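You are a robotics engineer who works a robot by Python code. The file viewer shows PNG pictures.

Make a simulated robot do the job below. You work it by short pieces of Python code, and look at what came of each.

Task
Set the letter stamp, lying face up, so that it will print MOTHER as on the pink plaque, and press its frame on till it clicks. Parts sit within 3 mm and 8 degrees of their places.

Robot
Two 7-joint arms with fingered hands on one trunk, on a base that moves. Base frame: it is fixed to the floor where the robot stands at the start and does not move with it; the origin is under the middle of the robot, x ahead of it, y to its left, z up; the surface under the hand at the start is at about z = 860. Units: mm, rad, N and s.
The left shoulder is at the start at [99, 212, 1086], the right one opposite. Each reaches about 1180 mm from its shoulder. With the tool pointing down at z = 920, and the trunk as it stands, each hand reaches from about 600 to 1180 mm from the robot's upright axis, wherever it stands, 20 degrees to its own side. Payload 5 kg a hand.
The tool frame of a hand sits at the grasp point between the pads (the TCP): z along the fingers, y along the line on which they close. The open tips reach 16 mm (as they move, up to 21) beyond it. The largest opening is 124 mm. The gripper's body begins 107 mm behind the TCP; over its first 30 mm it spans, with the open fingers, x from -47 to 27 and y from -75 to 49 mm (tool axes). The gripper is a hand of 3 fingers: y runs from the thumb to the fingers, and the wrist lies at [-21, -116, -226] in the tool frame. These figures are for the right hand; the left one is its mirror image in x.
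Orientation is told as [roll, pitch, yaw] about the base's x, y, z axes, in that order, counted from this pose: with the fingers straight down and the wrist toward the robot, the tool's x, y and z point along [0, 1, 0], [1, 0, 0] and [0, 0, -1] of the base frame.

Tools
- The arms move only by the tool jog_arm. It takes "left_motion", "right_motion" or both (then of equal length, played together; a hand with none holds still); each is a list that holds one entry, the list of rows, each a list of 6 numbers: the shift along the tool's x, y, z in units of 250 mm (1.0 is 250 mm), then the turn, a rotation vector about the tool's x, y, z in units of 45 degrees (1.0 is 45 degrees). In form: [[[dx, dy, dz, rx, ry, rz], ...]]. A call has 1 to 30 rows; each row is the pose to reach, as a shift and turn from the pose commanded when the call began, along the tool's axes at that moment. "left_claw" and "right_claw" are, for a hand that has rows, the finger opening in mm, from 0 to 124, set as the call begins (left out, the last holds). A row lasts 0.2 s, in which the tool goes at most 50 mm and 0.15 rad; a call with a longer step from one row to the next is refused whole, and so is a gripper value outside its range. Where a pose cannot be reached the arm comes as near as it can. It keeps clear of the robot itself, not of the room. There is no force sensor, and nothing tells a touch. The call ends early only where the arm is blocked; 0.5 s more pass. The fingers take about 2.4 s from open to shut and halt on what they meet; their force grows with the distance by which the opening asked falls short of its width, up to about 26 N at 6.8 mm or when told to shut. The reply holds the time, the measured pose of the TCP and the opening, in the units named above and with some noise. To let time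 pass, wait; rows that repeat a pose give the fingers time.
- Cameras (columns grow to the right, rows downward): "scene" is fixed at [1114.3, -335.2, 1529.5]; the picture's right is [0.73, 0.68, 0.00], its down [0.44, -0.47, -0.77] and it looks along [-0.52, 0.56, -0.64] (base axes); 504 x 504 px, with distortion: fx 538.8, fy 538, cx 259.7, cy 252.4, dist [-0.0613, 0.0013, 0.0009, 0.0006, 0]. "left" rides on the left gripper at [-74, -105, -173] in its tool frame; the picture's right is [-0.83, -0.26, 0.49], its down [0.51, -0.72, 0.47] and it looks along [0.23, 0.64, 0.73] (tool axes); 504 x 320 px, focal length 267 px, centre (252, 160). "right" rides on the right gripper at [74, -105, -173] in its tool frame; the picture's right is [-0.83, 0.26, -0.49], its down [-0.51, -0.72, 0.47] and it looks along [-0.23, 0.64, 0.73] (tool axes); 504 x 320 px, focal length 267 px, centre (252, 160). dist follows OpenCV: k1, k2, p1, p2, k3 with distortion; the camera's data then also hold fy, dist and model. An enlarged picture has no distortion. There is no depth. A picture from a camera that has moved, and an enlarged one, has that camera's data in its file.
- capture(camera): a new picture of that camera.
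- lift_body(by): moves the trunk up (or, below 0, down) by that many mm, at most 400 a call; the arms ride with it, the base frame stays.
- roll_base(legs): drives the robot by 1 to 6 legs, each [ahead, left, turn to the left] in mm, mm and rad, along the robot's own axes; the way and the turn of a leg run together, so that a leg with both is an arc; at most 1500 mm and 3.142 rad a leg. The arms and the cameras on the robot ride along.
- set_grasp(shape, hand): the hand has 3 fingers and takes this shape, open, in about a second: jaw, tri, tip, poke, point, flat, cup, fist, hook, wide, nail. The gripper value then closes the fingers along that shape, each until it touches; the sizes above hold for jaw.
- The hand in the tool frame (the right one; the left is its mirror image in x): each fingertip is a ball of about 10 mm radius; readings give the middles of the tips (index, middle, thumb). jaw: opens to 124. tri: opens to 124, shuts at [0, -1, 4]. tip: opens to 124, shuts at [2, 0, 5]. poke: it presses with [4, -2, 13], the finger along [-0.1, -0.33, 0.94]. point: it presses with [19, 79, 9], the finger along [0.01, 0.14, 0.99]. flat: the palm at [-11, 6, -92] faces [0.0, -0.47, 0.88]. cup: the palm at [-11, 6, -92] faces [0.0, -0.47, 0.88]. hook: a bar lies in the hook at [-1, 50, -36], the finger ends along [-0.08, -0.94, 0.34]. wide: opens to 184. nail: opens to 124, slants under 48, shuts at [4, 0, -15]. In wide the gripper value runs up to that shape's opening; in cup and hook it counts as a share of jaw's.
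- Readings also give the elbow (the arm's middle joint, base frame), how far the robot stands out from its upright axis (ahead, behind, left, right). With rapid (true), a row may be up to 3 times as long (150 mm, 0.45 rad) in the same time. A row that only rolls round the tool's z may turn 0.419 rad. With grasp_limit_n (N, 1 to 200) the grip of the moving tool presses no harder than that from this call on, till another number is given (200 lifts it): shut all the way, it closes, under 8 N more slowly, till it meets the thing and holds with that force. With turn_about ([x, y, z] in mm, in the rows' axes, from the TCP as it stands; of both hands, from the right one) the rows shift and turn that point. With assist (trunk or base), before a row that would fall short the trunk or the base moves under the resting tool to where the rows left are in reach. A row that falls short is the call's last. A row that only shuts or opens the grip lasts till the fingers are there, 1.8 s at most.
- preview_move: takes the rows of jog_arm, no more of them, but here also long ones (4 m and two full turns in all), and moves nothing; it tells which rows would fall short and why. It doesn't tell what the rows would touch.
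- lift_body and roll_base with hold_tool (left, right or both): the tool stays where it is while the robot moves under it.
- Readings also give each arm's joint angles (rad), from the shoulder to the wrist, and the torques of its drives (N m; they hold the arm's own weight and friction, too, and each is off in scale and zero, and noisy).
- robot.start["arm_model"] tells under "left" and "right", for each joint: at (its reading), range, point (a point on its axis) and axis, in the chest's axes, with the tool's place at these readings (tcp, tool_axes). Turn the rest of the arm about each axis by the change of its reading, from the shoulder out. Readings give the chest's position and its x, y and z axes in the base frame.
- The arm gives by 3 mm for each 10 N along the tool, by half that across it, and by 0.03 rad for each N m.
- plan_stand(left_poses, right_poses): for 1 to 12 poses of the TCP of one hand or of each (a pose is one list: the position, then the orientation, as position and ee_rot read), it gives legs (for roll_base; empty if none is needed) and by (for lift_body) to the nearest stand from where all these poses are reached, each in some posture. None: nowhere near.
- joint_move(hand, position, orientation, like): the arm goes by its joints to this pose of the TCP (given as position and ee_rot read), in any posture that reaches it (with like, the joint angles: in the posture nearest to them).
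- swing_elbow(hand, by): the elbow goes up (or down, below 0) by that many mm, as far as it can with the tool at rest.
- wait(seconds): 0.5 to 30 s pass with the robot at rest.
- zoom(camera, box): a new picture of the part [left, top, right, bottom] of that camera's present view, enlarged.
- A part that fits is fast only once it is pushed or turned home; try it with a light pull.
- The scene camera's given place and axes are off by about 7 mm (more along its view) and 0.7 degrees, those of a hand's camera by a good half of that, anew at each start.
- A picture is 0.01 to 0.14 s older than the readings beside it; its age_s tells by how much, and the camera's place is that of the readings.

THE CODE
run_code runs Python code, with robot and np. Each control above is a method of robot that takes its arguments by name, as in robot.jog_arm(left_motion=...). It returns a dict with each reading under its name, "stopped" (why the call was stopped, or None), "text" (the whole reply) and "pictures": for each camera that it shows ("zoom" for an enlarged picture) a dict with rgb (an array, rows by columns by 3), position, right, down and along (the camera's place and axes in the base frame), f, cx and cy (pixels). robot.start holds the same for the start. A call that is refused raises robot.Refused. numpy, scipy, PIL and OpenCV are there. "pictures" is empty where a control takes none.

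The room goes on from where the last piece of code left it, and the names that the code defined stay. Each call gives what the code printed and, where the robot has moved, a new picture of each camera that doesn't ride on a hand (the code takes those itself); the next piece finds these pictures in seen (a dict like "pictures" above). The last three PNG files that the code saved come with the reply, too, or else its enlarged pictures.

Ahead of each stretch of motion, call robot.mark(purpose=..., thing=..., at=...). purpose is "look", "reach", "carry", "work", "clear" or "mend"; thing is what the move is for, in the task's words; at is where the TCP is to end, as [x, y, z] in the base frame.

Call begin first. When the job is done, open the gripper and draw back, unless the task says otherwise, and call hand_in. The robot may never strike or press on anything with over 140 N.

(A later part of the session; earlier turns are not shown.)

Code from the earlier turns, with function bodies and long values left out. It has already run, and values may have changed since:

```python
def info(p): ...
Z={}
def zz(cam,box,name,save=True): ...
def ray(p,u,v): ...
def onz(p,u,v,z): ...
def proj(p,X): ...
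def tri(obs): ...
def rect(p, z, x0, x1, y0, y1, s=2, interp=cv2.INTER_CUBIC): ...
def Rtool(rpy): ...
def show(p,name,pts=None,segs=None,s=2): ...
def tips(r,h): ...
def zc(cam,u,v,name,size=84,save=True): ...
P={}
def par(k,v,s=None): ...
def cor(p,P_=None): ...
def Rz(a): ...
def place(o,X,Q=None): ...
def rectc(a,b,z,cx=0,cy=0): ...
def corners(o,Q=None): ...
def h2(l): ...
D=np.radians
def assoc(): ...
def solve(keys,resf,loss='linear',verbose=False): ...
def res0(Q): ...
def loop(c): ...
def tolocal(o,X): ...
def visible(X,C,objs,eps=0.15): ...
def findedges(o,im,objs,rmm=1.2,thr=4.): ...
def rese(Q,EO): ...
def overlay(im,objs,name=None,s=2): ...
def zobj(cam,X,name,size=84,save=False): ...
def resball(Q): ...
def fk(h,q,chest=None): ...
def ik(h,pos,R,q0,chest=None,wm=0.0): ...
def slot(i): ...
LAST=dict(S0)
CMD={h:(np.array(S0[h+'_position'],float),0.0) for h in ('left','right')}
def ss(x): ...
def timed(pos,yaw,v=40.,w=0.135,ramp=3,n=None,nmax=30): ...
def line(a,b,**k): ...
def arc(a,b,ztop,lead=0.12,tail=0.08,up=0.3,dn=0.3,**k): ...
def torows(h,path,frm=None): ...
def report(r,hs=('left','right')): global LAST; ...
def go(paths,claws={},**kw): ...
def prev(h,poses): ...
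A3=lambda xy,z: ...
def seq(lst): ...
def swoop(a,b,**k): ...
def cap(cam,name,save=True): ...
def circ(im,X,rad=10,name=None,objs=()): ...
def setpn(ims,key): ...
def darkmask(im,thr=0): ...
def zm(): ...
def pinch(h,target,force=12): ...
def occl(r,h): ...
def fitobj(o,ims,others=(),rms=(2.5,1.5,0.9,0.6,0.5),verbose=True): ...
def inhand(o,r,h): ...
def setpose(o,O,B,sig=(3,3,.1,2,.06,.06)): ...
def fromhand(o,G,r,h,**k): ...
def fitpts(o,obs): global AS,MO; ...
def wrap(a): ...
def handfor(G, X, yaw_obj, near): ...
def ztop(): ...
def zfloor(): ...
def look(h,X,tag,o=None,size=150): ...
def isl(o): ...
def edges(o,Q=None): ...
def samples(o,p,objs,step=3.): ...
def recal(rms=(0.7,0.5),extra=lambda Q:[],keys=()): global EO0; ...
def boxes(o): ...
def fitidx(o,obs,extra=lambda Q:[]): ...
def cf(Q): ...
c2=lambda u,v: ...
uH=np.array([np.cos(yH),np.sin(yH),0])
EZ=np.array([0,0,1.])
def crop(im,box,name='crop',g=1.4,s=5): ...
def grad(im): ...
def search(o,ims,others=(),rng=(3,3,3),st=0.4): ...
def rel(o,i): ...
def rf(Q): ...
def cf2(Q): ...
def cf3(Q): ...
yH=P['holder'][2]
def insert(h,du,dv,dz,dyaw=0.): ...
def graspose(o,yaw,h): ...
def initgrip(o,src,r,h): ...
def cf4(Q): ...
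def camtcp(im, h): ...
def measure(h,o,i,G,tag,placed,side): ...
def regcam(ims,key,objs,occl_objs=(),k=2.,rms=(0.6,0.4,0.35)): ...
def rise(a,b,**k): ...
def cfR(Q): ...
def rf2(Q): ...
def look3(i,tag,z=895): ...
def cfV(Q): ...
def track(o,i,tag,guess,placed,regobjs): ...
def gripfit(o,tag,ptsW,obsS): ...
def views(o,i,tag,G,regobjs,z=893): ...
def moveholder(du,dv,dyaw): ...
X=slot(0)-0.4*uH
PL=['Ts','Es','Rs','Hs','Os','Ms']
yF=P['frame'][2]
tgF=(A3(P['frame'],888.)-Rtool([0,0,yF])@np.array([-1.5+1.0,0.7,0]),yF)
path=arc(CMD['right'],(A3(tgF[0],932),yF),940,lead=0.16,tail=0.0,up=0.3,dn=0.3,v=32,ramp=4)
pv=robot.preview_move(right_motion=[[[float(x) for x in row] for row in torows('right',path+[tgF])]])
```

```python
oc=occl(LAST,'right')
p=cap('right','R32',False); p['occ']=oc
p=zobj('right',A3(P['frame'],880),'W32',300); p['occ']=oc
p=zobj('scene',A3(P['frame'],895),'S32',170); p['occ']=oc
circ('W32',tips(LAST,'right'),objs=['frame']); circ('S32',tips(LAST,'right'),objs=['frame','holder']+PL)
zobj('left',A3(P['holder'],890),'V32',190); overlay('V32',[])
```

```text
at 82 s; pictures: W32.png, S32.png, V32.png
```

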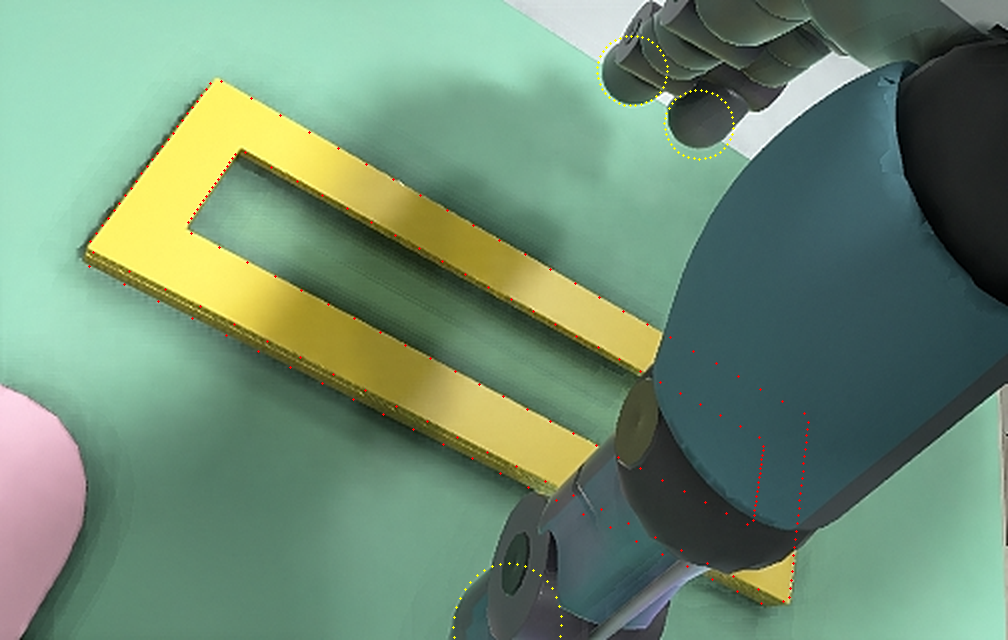

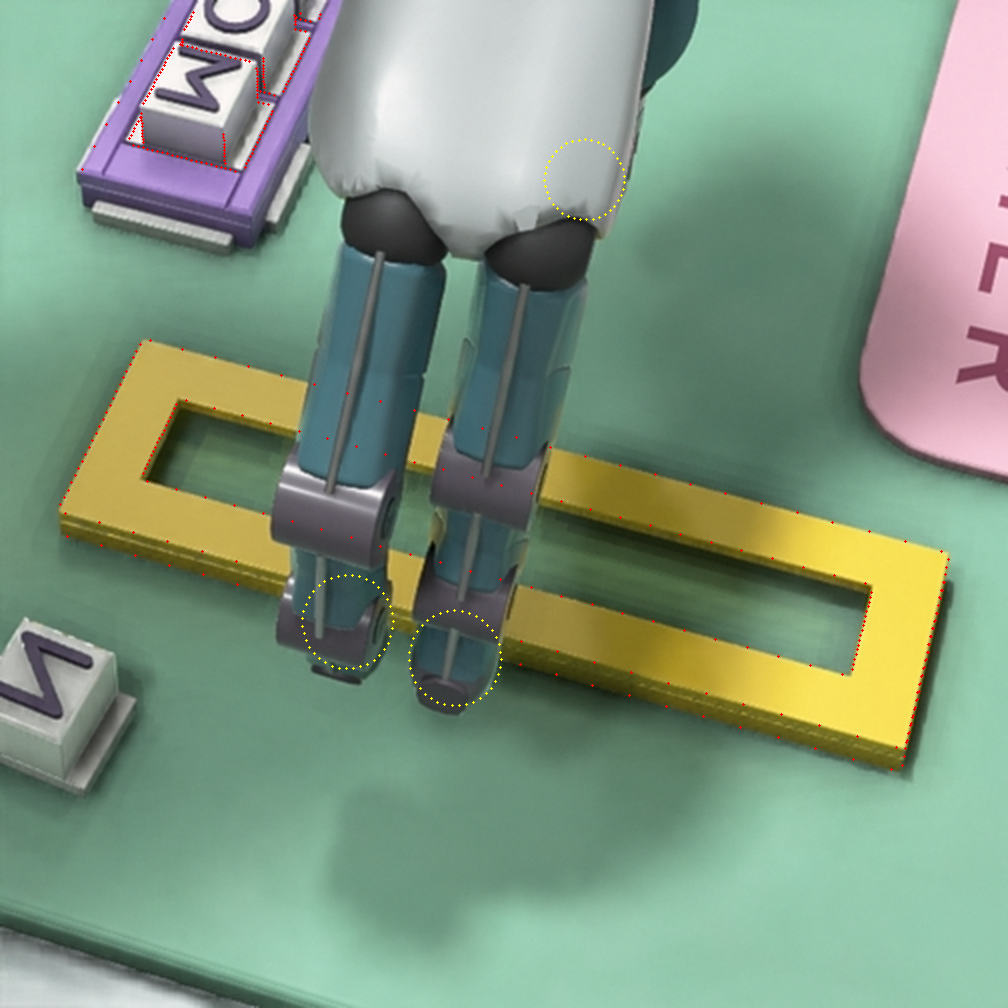

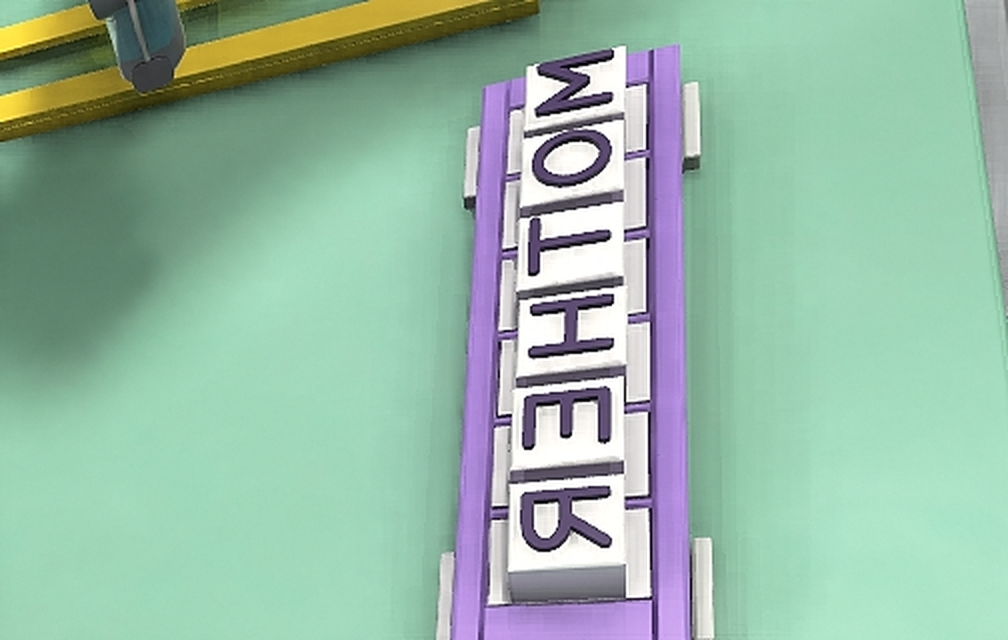

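```python
tg=(A3(tgF[0]+np.array([0.5,0.3,0]),886.5),yF)
path=line(CMD['right'],tg,v=11,ramp=3); print(len(path))
r=go({'right':path},{'right':72})
```

```text
7
right pos [819.2, 21.9, 887.6] err [-0.4  0.2  1.1] rot [-0.001, 0.0, -1.129] cmd yaw -1.134 grip 72.8 tips [[8.5, 46.7, 5.3], [-14.6, 45.9, 5.1], [0.1, -47.3, 4.2]]
   q [2.457, 0.201, -1.878, 1.471, 1.389, -1.805, 2.325] tau [58.1, 0.67, 11.48, -6.52, -0.85, -0.58, -0.12]
t 86.0 stopped None chest [81.2, -0.8, 1100.4]
at 86 s; pictures: scene
```

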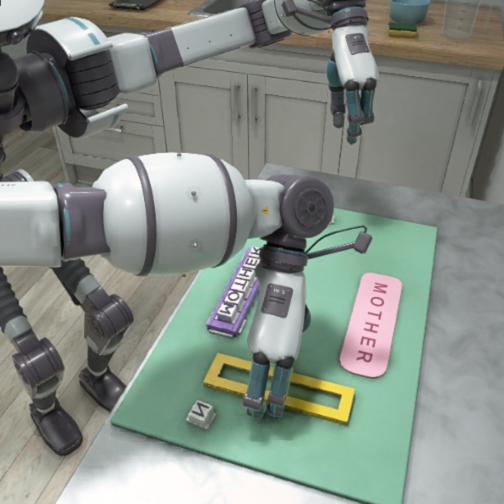

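```python
oc=occl(LAST,'right')
p=zobj('right',A3(P['frame'],878),'W33',220); p['occ']=oc
p=zobj('scene',A3(P['frame'],878)+Rtool([0,0,yF])@np.array([0,30,0]),'S33',70); p['occ']=oc
p=zobj('left',A3(P['frame'],880)+Rtool([0,0,yF])@np.array([0,-40,0]),'V33',60); p['occ']=oc
for im in ['W33','S33','V33']: circ(im,tips(LAST,'right'),objs=['frame'])
print(tolocal('frame',tips(LAST,'right')).round(1))
```

```text
[[ 45.5   9.5  10.7]
 [ 44.9 -13.6  10.9]
 [-48.4   0.6  11.8]]
at 86 s; pictures: W33.png, S33.png, V33.png
```

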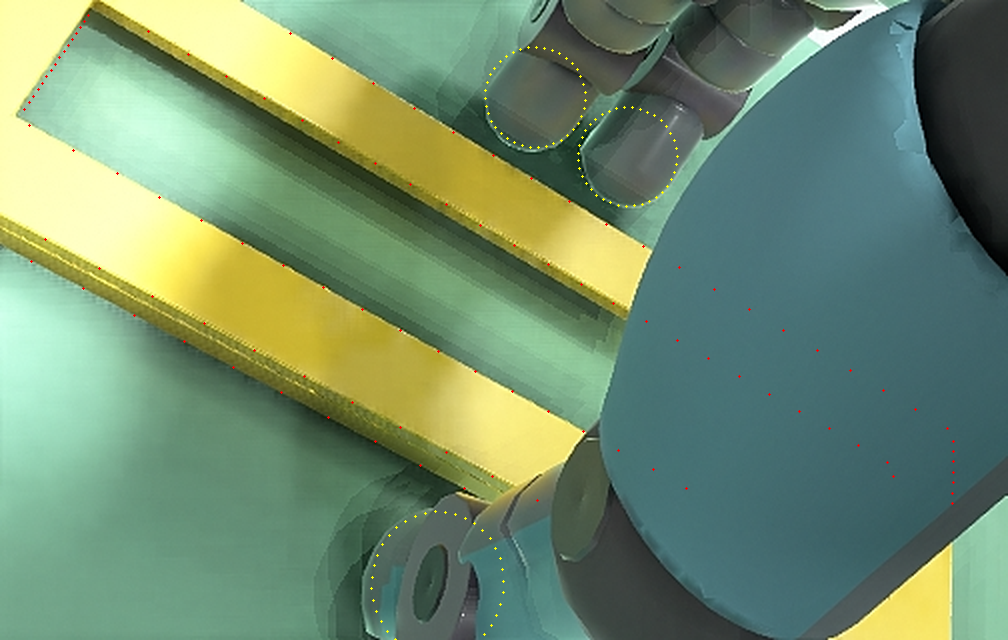

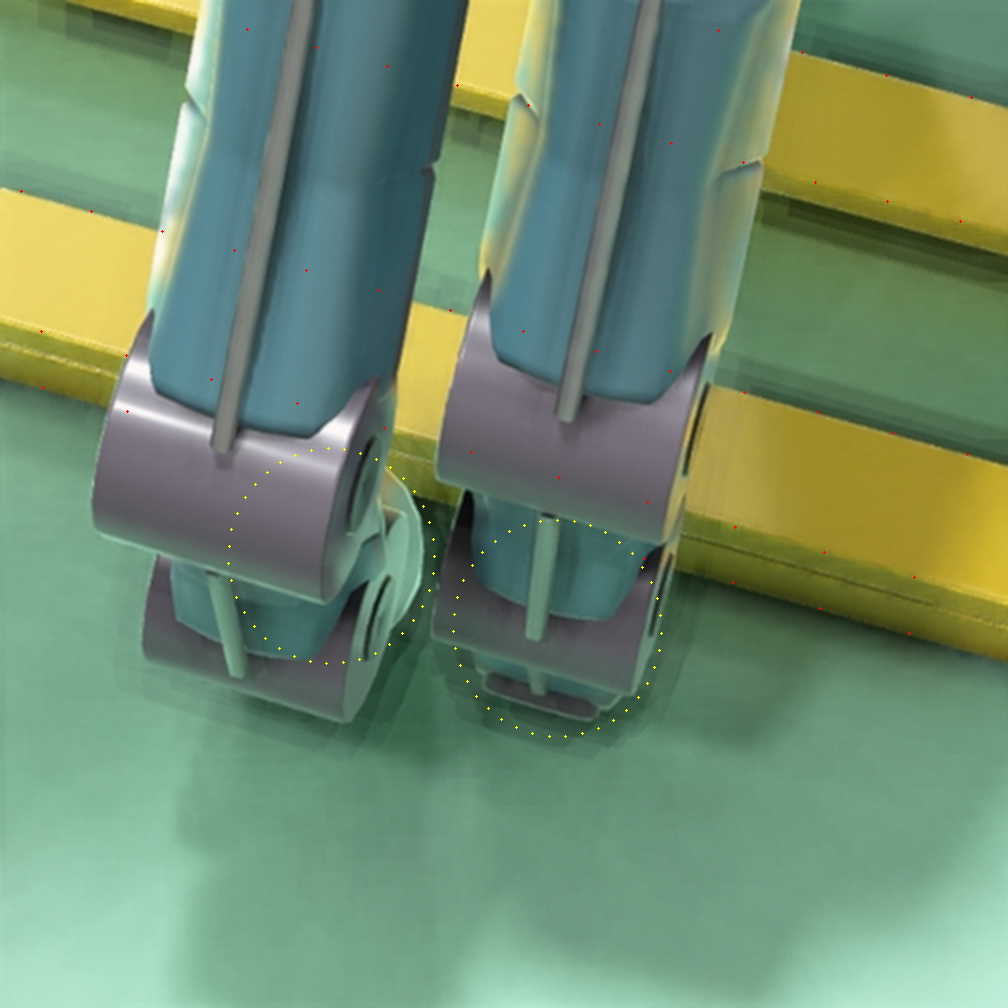

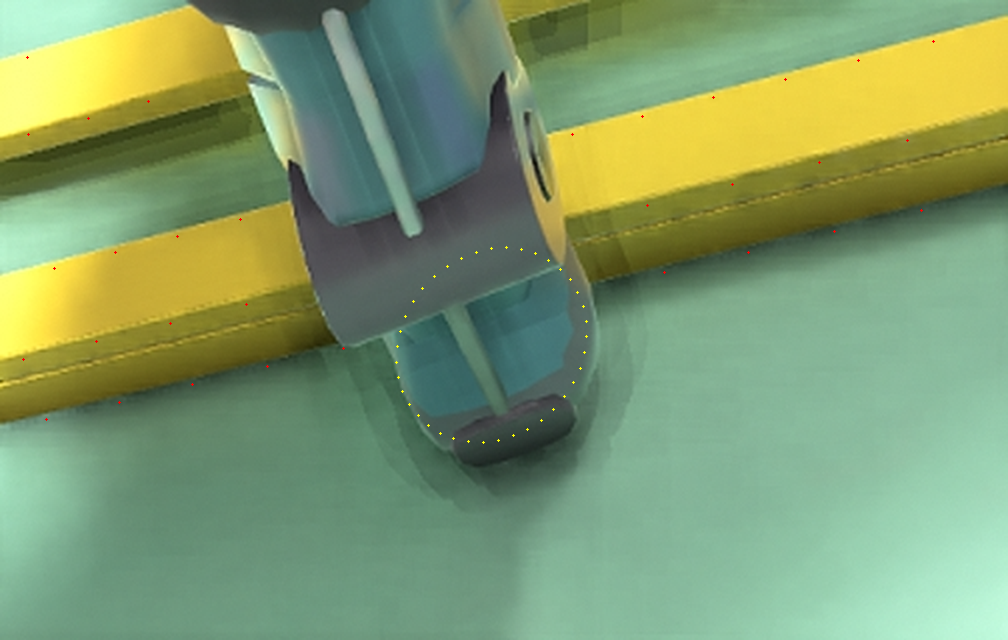

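```python
r=go({'right':[CMD['right']]},{'right':0},grasp_limit_n=14)
```

```text
right pos [819.1, 22.0, 887.9] err [-0.5  0.3  1.4] rot [-0.001, 0.0, -1.129] cmd yaw -1.134 grip 62.0 tips [[8.2, 39.8, 5.1], [-15.2, 38.0, 4.9], [-0.5, -41.0, 3.8]]
   q [2.457, 0.201, -1.878, 1.471, 1.388, -1.805, 2.327] tau [57.01, 1.98, 11.33, -5.73, -0.7, -0.8, -0.11]
t 86.7 stopped None chest [81.2, -0.7, 1100.4]
at 87 s; pictures: scene
```

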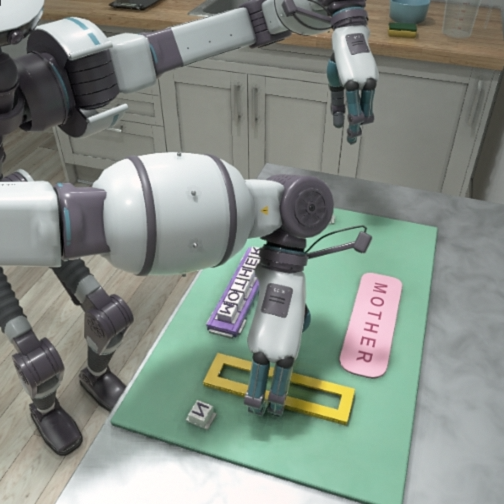

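```python
def frameviews(X,tag,size=170):
    oc=occl(LAST,'right')
    p=zobj('right',X,'W'+tag,330); p['occ']=oc
    p=zobj('scene',X,'S'+tag,size); p['occ']=oc
    return ['W'+tag,'S'+tag]
ims=frameviews(A3(P['frame'],878),'34')
v=P['frame']; par('frameH',[v[0],v[1],v[2],0,0,0],[3,3,.05,1,.05,.05])
search('frameH',['S34'],rng=(4,4,0)); fitobj('frameH',['S34'],rms=(1.5,1.0,0.6,0.5))
print(tolocal('frameH',tips(LAST,'right')).round(1))
for im in ims: circ(im,tips(LAST,'right'),objs=['frameH'])
```

```text
search frameH [-0.   0.4  0. ]
frameH xy [818.68  20.86] yaw -64.9 dz,tilt [-0.4 -0.1  0.1] sd [0.171 0.25  0.002 0.405 0.003 0.003] [('S34', 159, 0.03)]
[[ 38.9   9.2  11.7]
 [ 37.2 -14.2  11.9]
 [-41.9   0.2  12.9]]
at 87 s; pictures: W34.png, S34.png
```

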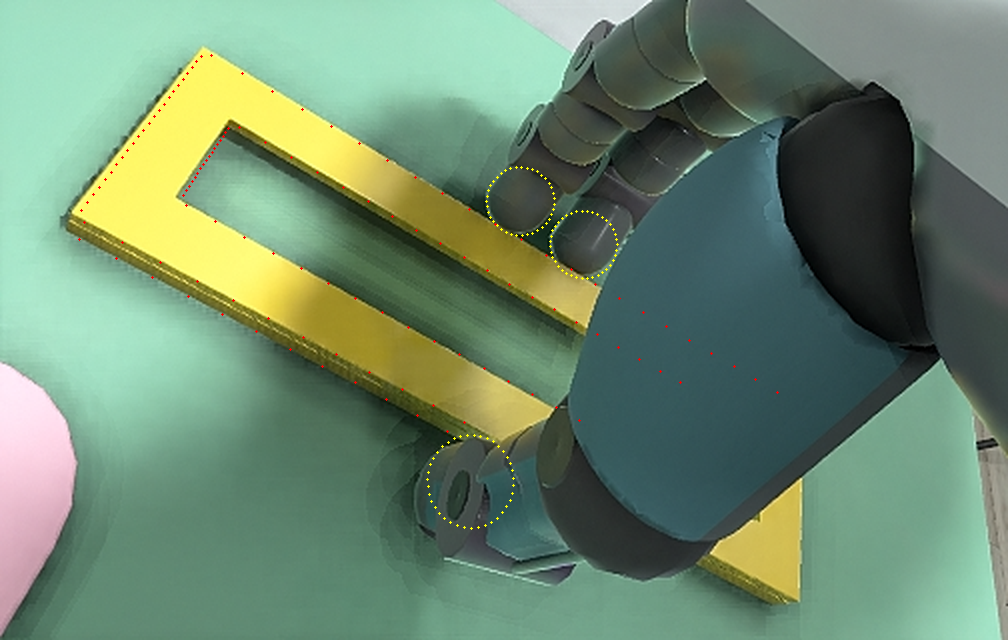

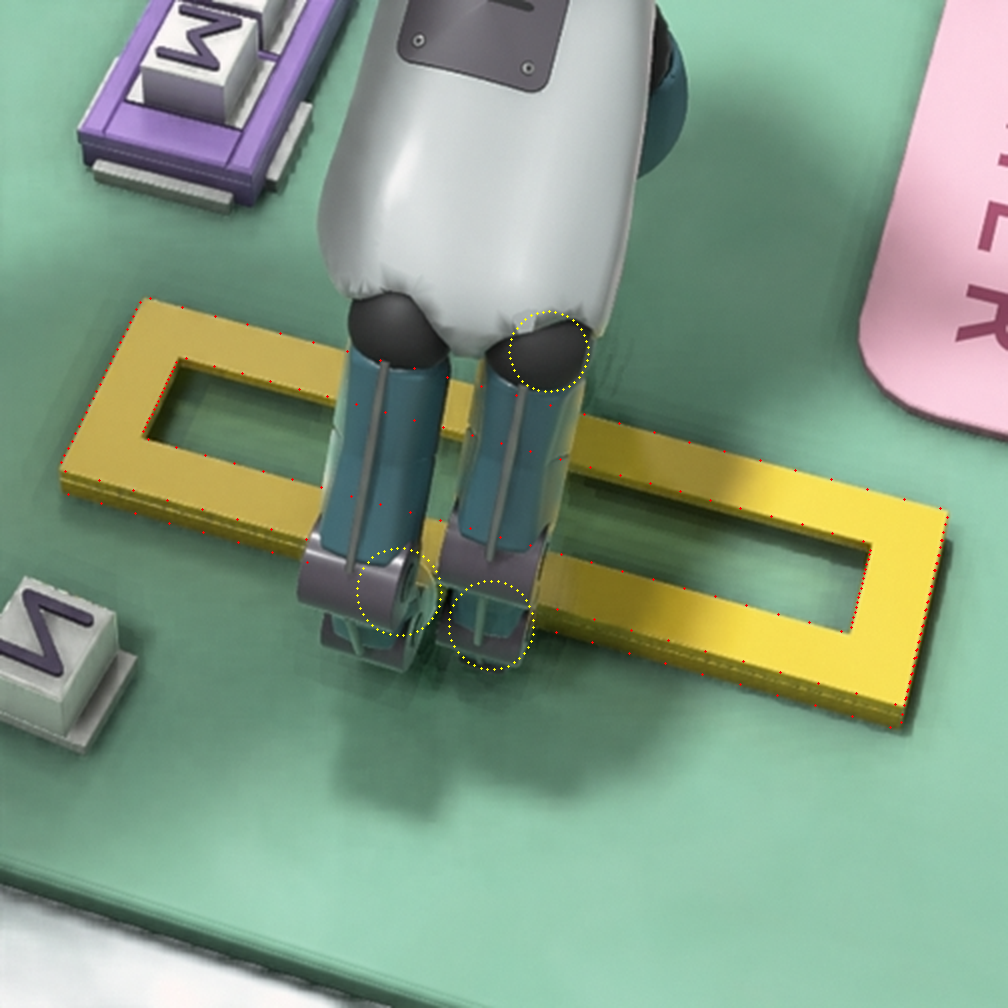

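```python
R_=Rtool([0,0,yF]); oc=occl(LAST,'right')
p=zobj('right',A3(P['frame'],880)+R_@np.array([0,-30,0]),'W35',100,True)
p=zobj('right',A3(P['frame'],880)+R_@np.array([0,32,0]),'W35b',84,True)
p=zobj('left',A3(P['frame'],880)+R_@np.array([0,-40,0]),'V35',60,True)
```

```text
at 87 s; pictures: W35.png, W35b.png, V35.png
```

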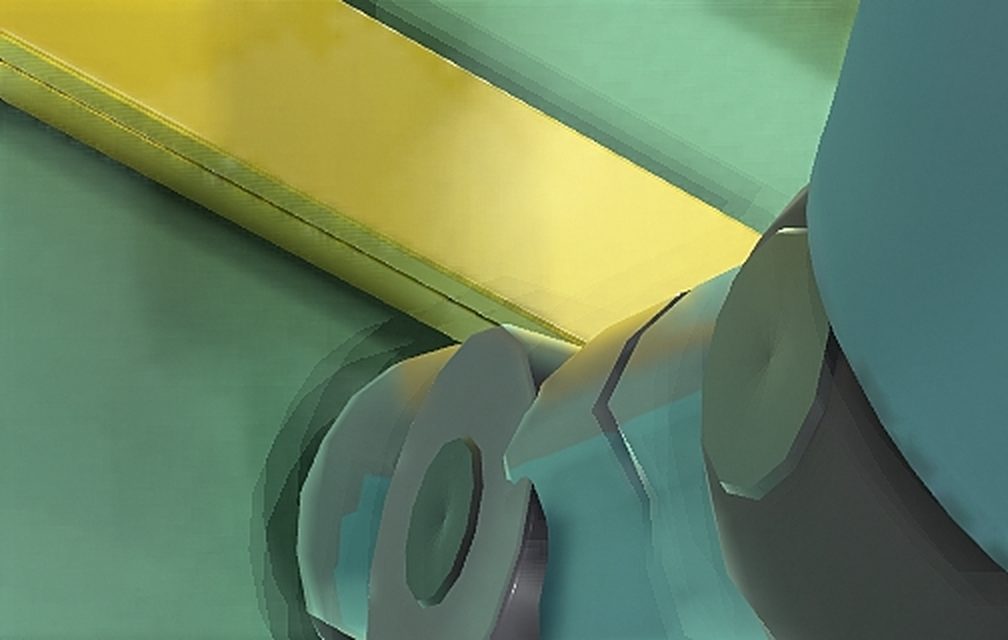

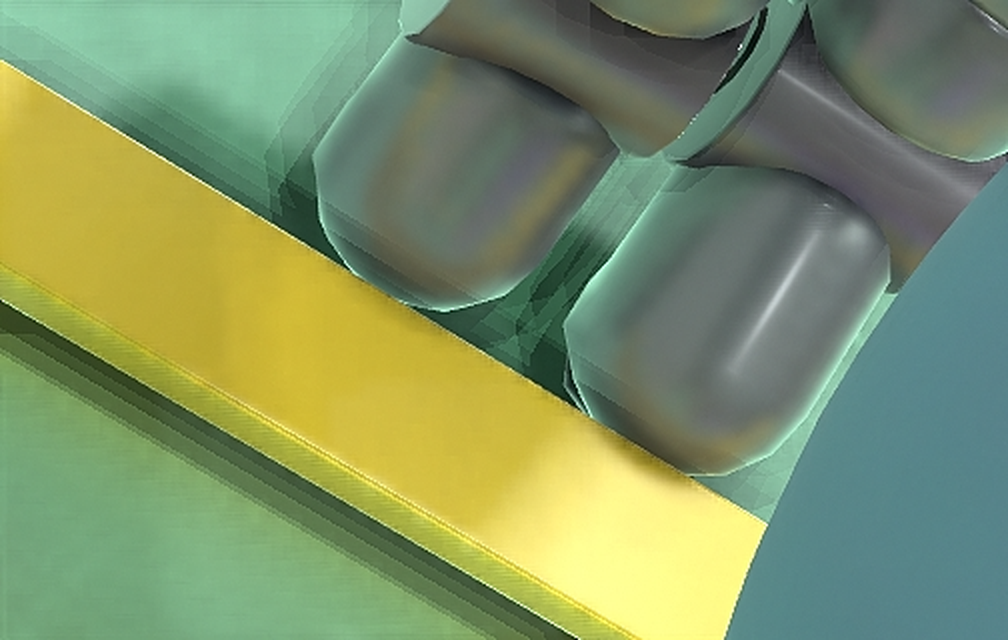

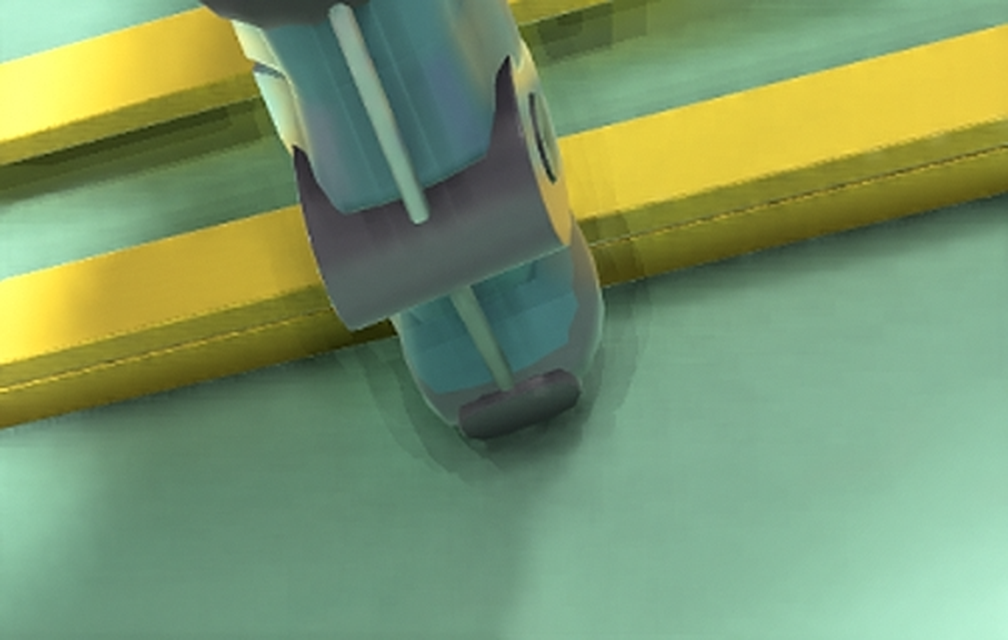

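```python
t=(CMD['right'][0]+1.0*EZ,yF)
r=go({'right':[t]*3},{'right':0},grasp_limit_n=14)
```

```text
right pos [819.2, 21.1, 887.2] err [-0.4 -0.6 -0.3] rot [-0.001, 0.003, -1.138] cmd yaw -1.134 grip 49.3 tips [[8.8, 33.1, 4.2], [-14.7, 33.2, 4.1], [-0.2, -37.5, 4.3]]
   q [2.457, 0.201, -1.874, 1.47, 1.393, -1.808, 2.33] tau [55.85, 1.58, 10.79, -5.71, -0.29, -0.87, 0.01]
t 87.8 stopped None chest [81.1, -0.7, 1100.4]
at 88 s; pictures: scene
```

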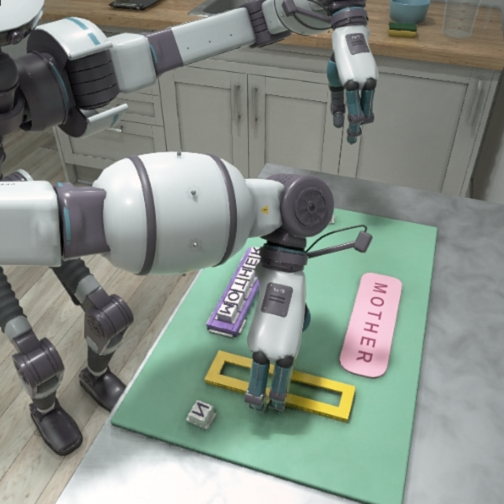

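```python
p=zobj('right',A3(P['frame'],880)+R_@np.array([0,-30,0]),'W36',100,True)
p=zobj('right',A3(P['frame'],880)+R_@np.array([0,32,0]),'W36b',84,True)
p=zobj('left',A3(P['frame'],880)+R_@np.array([0,-40,0]),'V36',60,True)
```

```text
at 88 s; pictures: W36.png, W36b.png, V36.png
```

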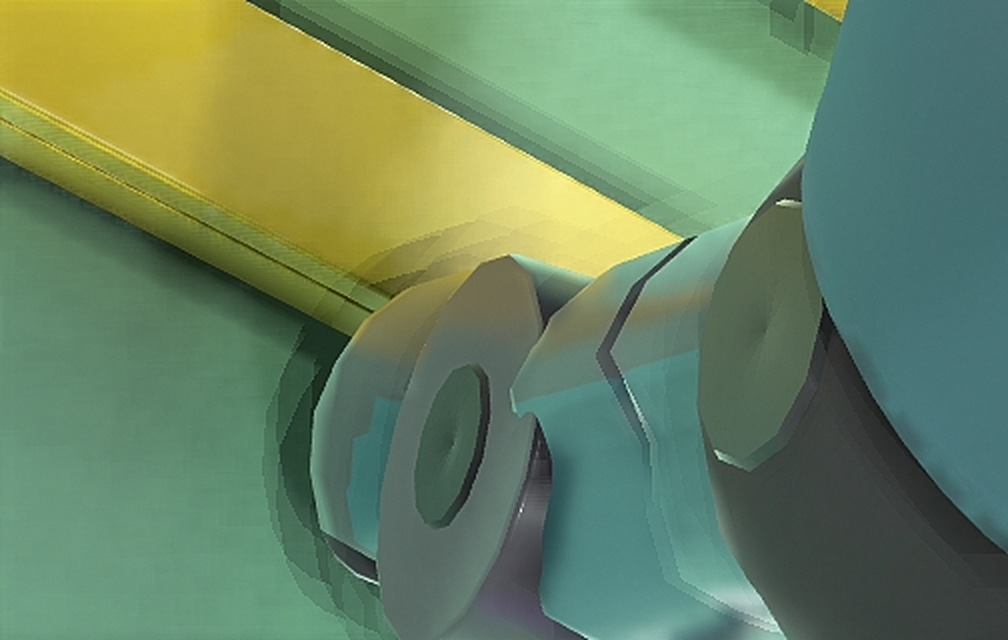

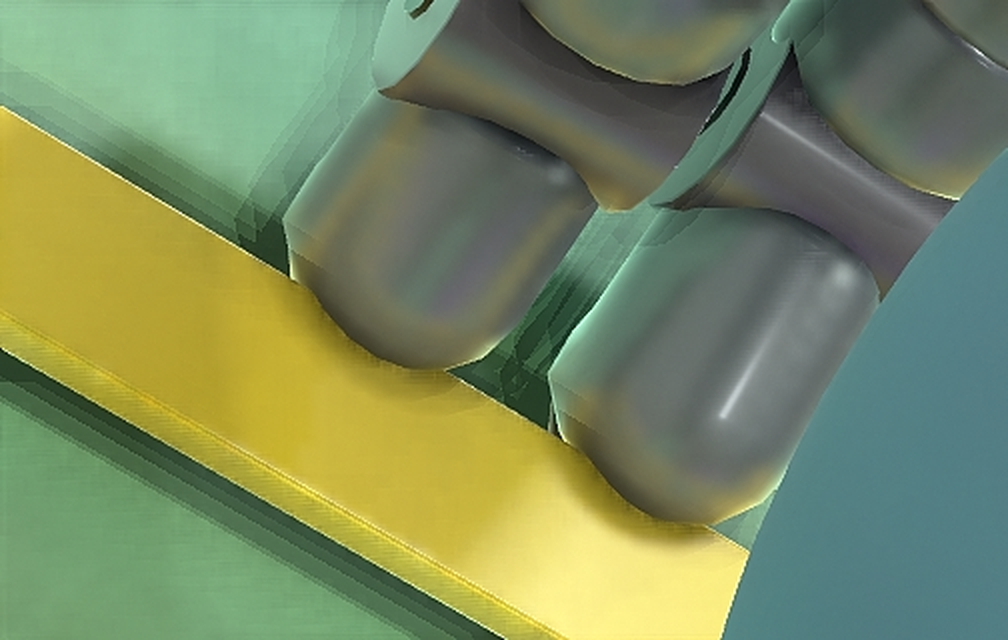

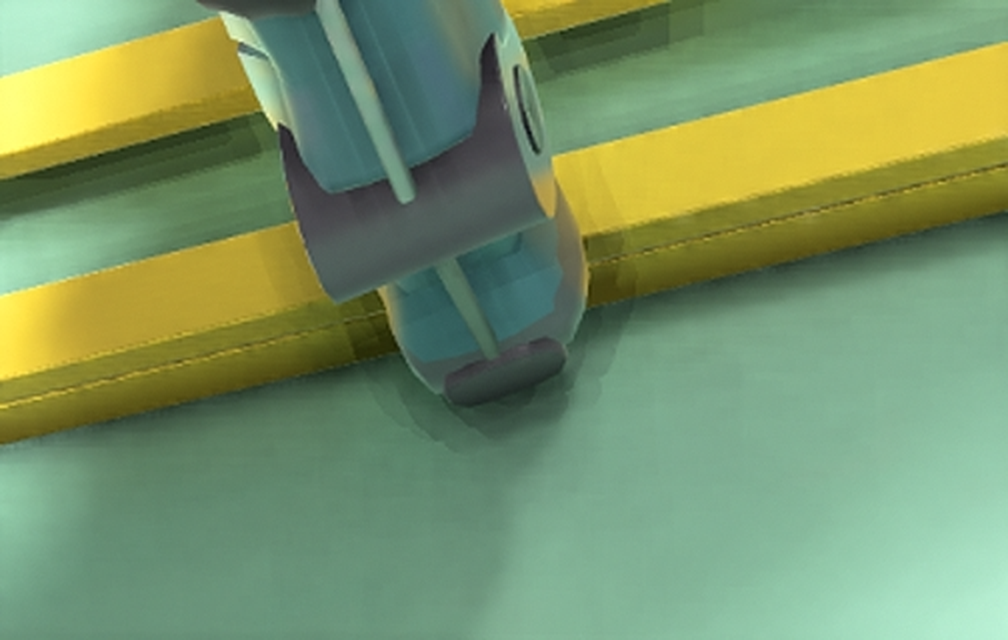

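```python
robot.mark(purpose='carry',thing='frame',at=[float(P['holder'][0]),float(P['holder'][1]),897.])
p0=CMD['right'][0]
r=go({'right':[(p0+z*EZ,yF) for z in (2.5,6,10)]})
```

```text
right pos [819.1, 21.4, 899.4] err [-0.5 -0.3  1.9] rot [-0.001, 0.003, -1.138] cmd yaw -1.134 grip 41.7 tips [[8.7, 27.7, 5.5], [-15.1, 29.2, 5.4], [0.0, -33.4, 3.4]]
   q [2.484, 0.201, -1.883, 1.47, 1.414, -1.808, 2.325] tau [57.38, 1.21, 11.42, -6.61, -1.01, -1.05, -0.07]
t 88.9 stopped None chest [82.7, -0.4, 1098.1]
at 89 s; pictures: scene
```

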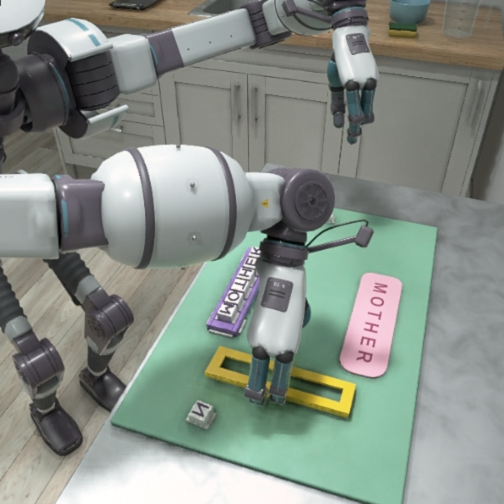

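```python
ims=frameviews(A3(P['frame'],885),'37')
p=zobj('right',A3(P['frame'],890)+R_@np.array([0,32,0]),'W37b',84,True)
v=P['frameH'].copy(); par('frameH',[v[0]-1,v[1]+2.5,v[2],9,0,0],[2,2,.05,3,.05,.05])
search('frameH',['S37'],rng=(0,0,10)); search('frameH',['S37'],rng=(2,2,0)); fitobj('frameH',['S37'],rms=(1.5,1.0,0.6,0.5))
print(tolocal('frameH',tips(LAST,'right')).round(1))
for im in ims: circ(im,tips(LAST,'right'),objs=['frameH'])
```

```text
search frameH [0. 0. 2.]
search frameH [-0.   0.4  0. ]
frameH xy [817.    24.11] yaw -65.0 dz,tilt [ 9.  -0.5 -1.6] sd [0.222 0.352 0.003 0.544 0.004 0.006] [('S37', 121, 0.47)]
[[ 31.4   9.2  12.4]
 [ 32.8 -14.6  12.3]
 [-29.6   0.7  16.4]]
at 89 s; pictures: W37b.png, W37.png, S37.png
```

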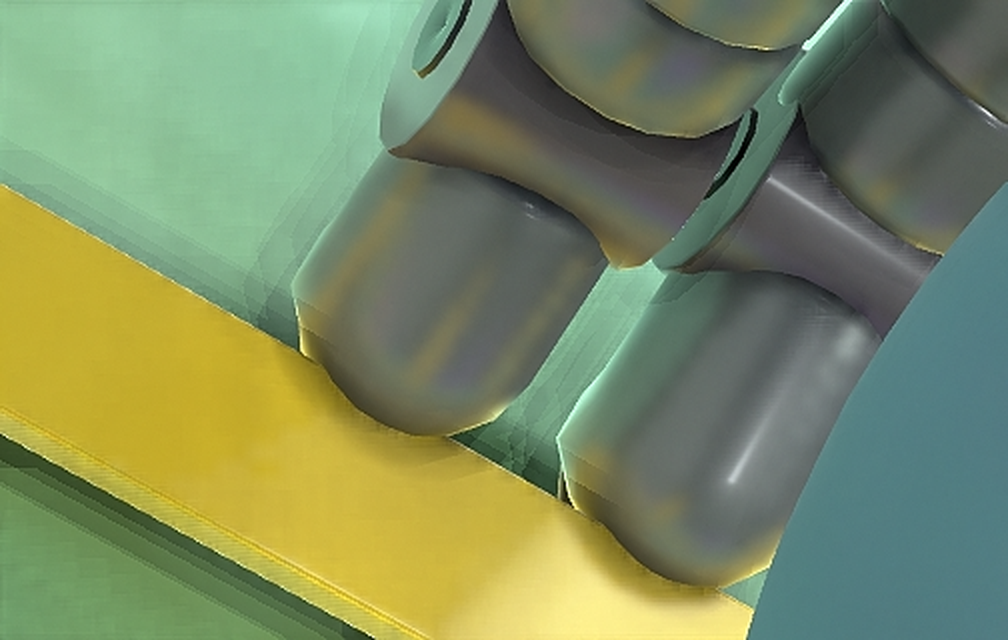

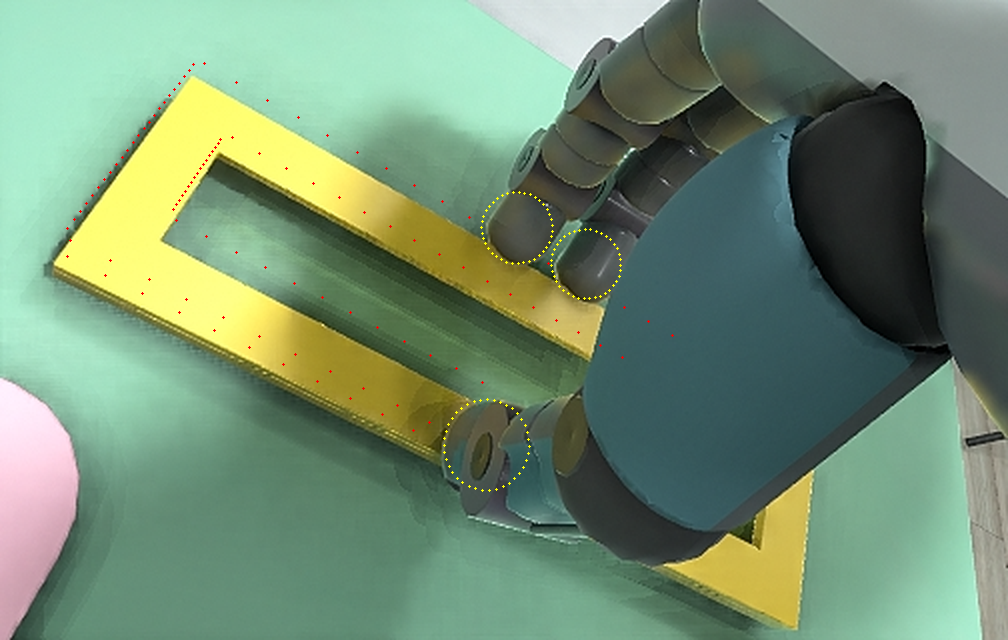

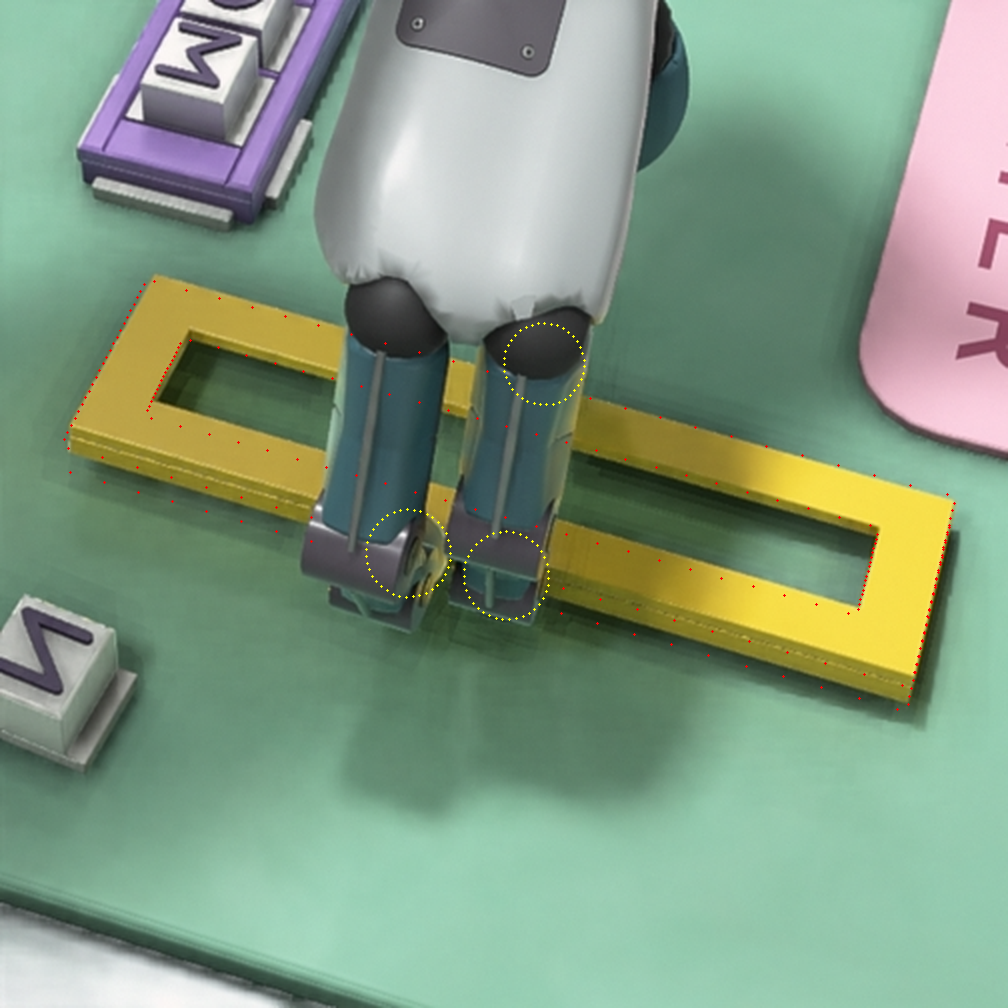

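```python
def fc(idx): return lambda Q:corners('frame',Q)[idx]
# corners: 0 (+x,+y) 1 (-x,+y) 2 (-x,-y) 3 (+x,-y); 4..7 window; 8..11 bottom
par('frameH',[817,24,D(-65),5,0,D(-5)],[5,5,.1,6,.2,.2])
par('pn37',np.zeros(6),[1.3,1.3,1.3,.002,.002,.002]); Z['W37']['pn']='pn37'
obs=[('S37',fc([2,1,0,3,6,5,4,7]),[(155,275),(955,502),(913,680),(69,428),(190,329),(879,526),(859,608),(157,403)]),('W37',fc([0,1,2,4,5,6]),[(192,76),(53,259),(797,626),(218,153),(161,240),(761,549)])]
def rf2(Q): return [(proj(cor(Z[im],Q),place('frameH',c(Q),Q))-np.array(h2(pts)))/1.0 for im,c,pts in obs]
solve(['frameH','pn37'],rf2,'soft_l1',True); print([x.round(1).ravel() for x in rf2(P)])
print('bottom corners over the mat',(place('frameH',corners('frame')[8:])[:,2]-zm()).round(1))
print(tolocal('frameH',tips(LAST,'right')).round(1))
p=zobj('left',A3(P['frame'],882)+R_@np.array([0,-35,0]),'V37',70,True)
p=zobj('right',A3(P['frame'],885)+R_@np.array([0,-30,0]),'W37c',100,True)
```

```text
cost 6.496218234184946 40
frameH [815.111  27.702  -1.136   5.847  -0.026  -0.099] +- [0.443 0.574 0.003 0.895 0.004 0.012]
pn37 [-1.034  0.459 -0.684 -0.    -0.     0.   ] +- [0.726 1.004 0.668 0.002 0.002 0.002]
[array([-0.2, -0.5,  0.1, -0.6,  0.2, -0.6,  0. ,  0.1,  0.2,  0.5,  0.5,  0.9, -0.1,  0.8, -2.5, -0.2]), array([-0.1, -0. ,  0.4,  1.2,  0.3,  1.6,  0.1, -0.6, -0.5, -0.6, -0.7, -0.7])]
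bottom corners over the mat [ 5.9  0.3  5.8 11.4]
[[ 36.6   9.2  13.1]
 [ 38.  -14.6  12.4]
 [-24.    0.5  21.2]]
at 89 s; pictures: V37.png, W37c.png
```

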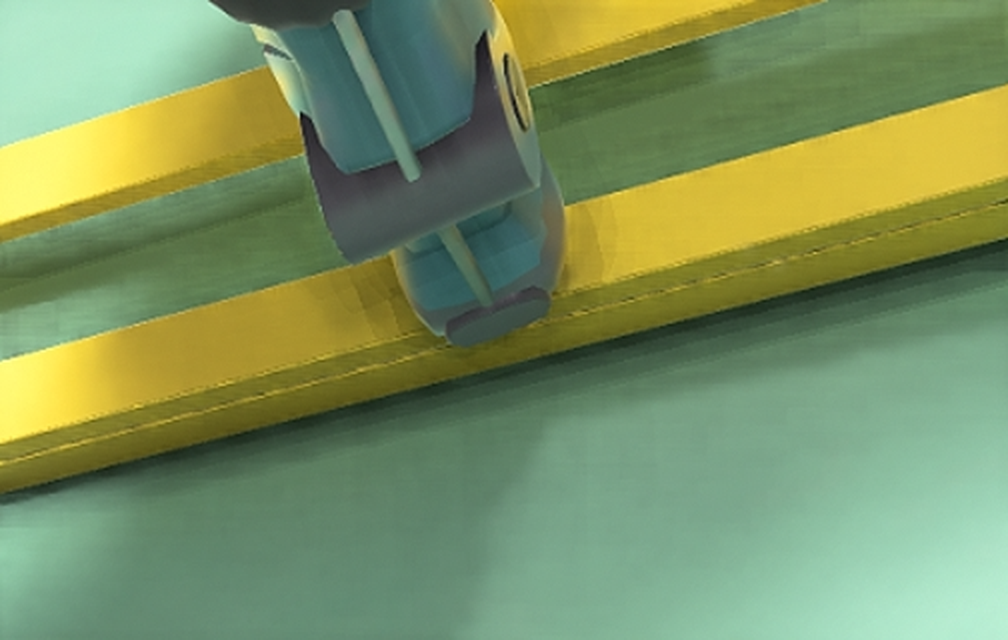

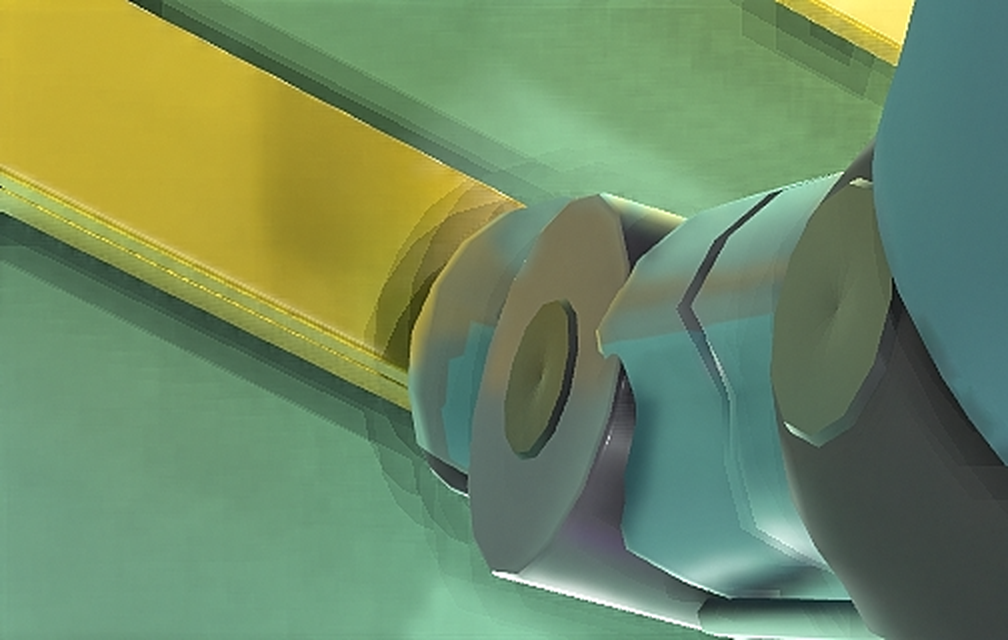

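```python
robot.mark(purpose='mend',thing='frame',at=[816.,27.,887.])
p0=CMD['right'][0]
r=go({'right':[(p0-1.5*EZ,yF),(p0-3*EZ,yF)]})
r=go({'right':[CMD['right']]},{'right':70})
```

```text
right pos [818.7, 21.8, 897.1] err [-0.9  0.1  2.6] rot [-0.002, 0.001, -1.138] cmd yaw -1.134 grip 39.3 tips [[8.5, 26.6, 4.8], [-15.7, 27.6, 4.4], [-1.6, -33.2, 2.4]]
   q [2.48, 0.199, -1.883, 1.468, 1.412, -1.806, 2.327] tau [57.7, 1.87, 11.95, -6.39, -1.14, -0.88, -0.2]
t 89.6 stopped None chest [83.0, -0.1, 1098.1]
right pos [818.6, 21.7, 897.3] err [-1.  -0.   2.8] rot [-0.002, 0.001, -1.138] cmd yaw -1.134 grip 67.5 tips [[7.9, 44.6, 4.8], [-16.0, 44.7, 4.6], [0.2, -46.2, 4.3]]
   q [2.48, 0.199, -1.883, 1.468, 1.412, -1.806, 2.325] tau [57.61, 0.83, 11.84, -7.16, -0.93, -0.88, 0.02]
t 91.1 stopped None chest [82.9, -0.2, 1098.1]
at 91 s; pictures: scene
```

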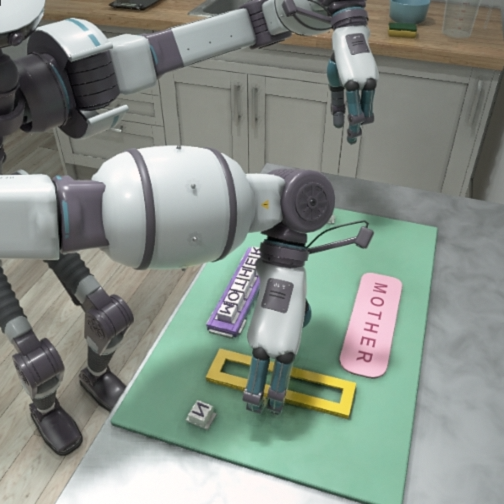

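```python
ims=frameviews(A3(P['frame'],878),'38')
par('frame2',[815,28,D(-65)],[8,8,.1])
search('frame2',['S38'],rng=(6,6,0)); fitobj('frame2',['S38'],rms=(2.5,1.5,1.0,0.6,0.5))
print(tolocal('frame2',tips(LAST,'right')).round(1))
for im in ims: circ(im,tips(LAST,'right'),objs=['frame2'])
```

```text
search frame2 [0.  1.6 0. ]
frame2 xy [814.6   29.58] yaw -64.5 dz,tilt  sd [0.041 0.043 0.001] [('S38', 163, 0.35)]
[[ 53.5   7.6  20.9]
 [ 53.3 -16.3  21.1]
 [-37.4   1.   21.5]]
at 91 s; pictures: W38.png, S38.png
```

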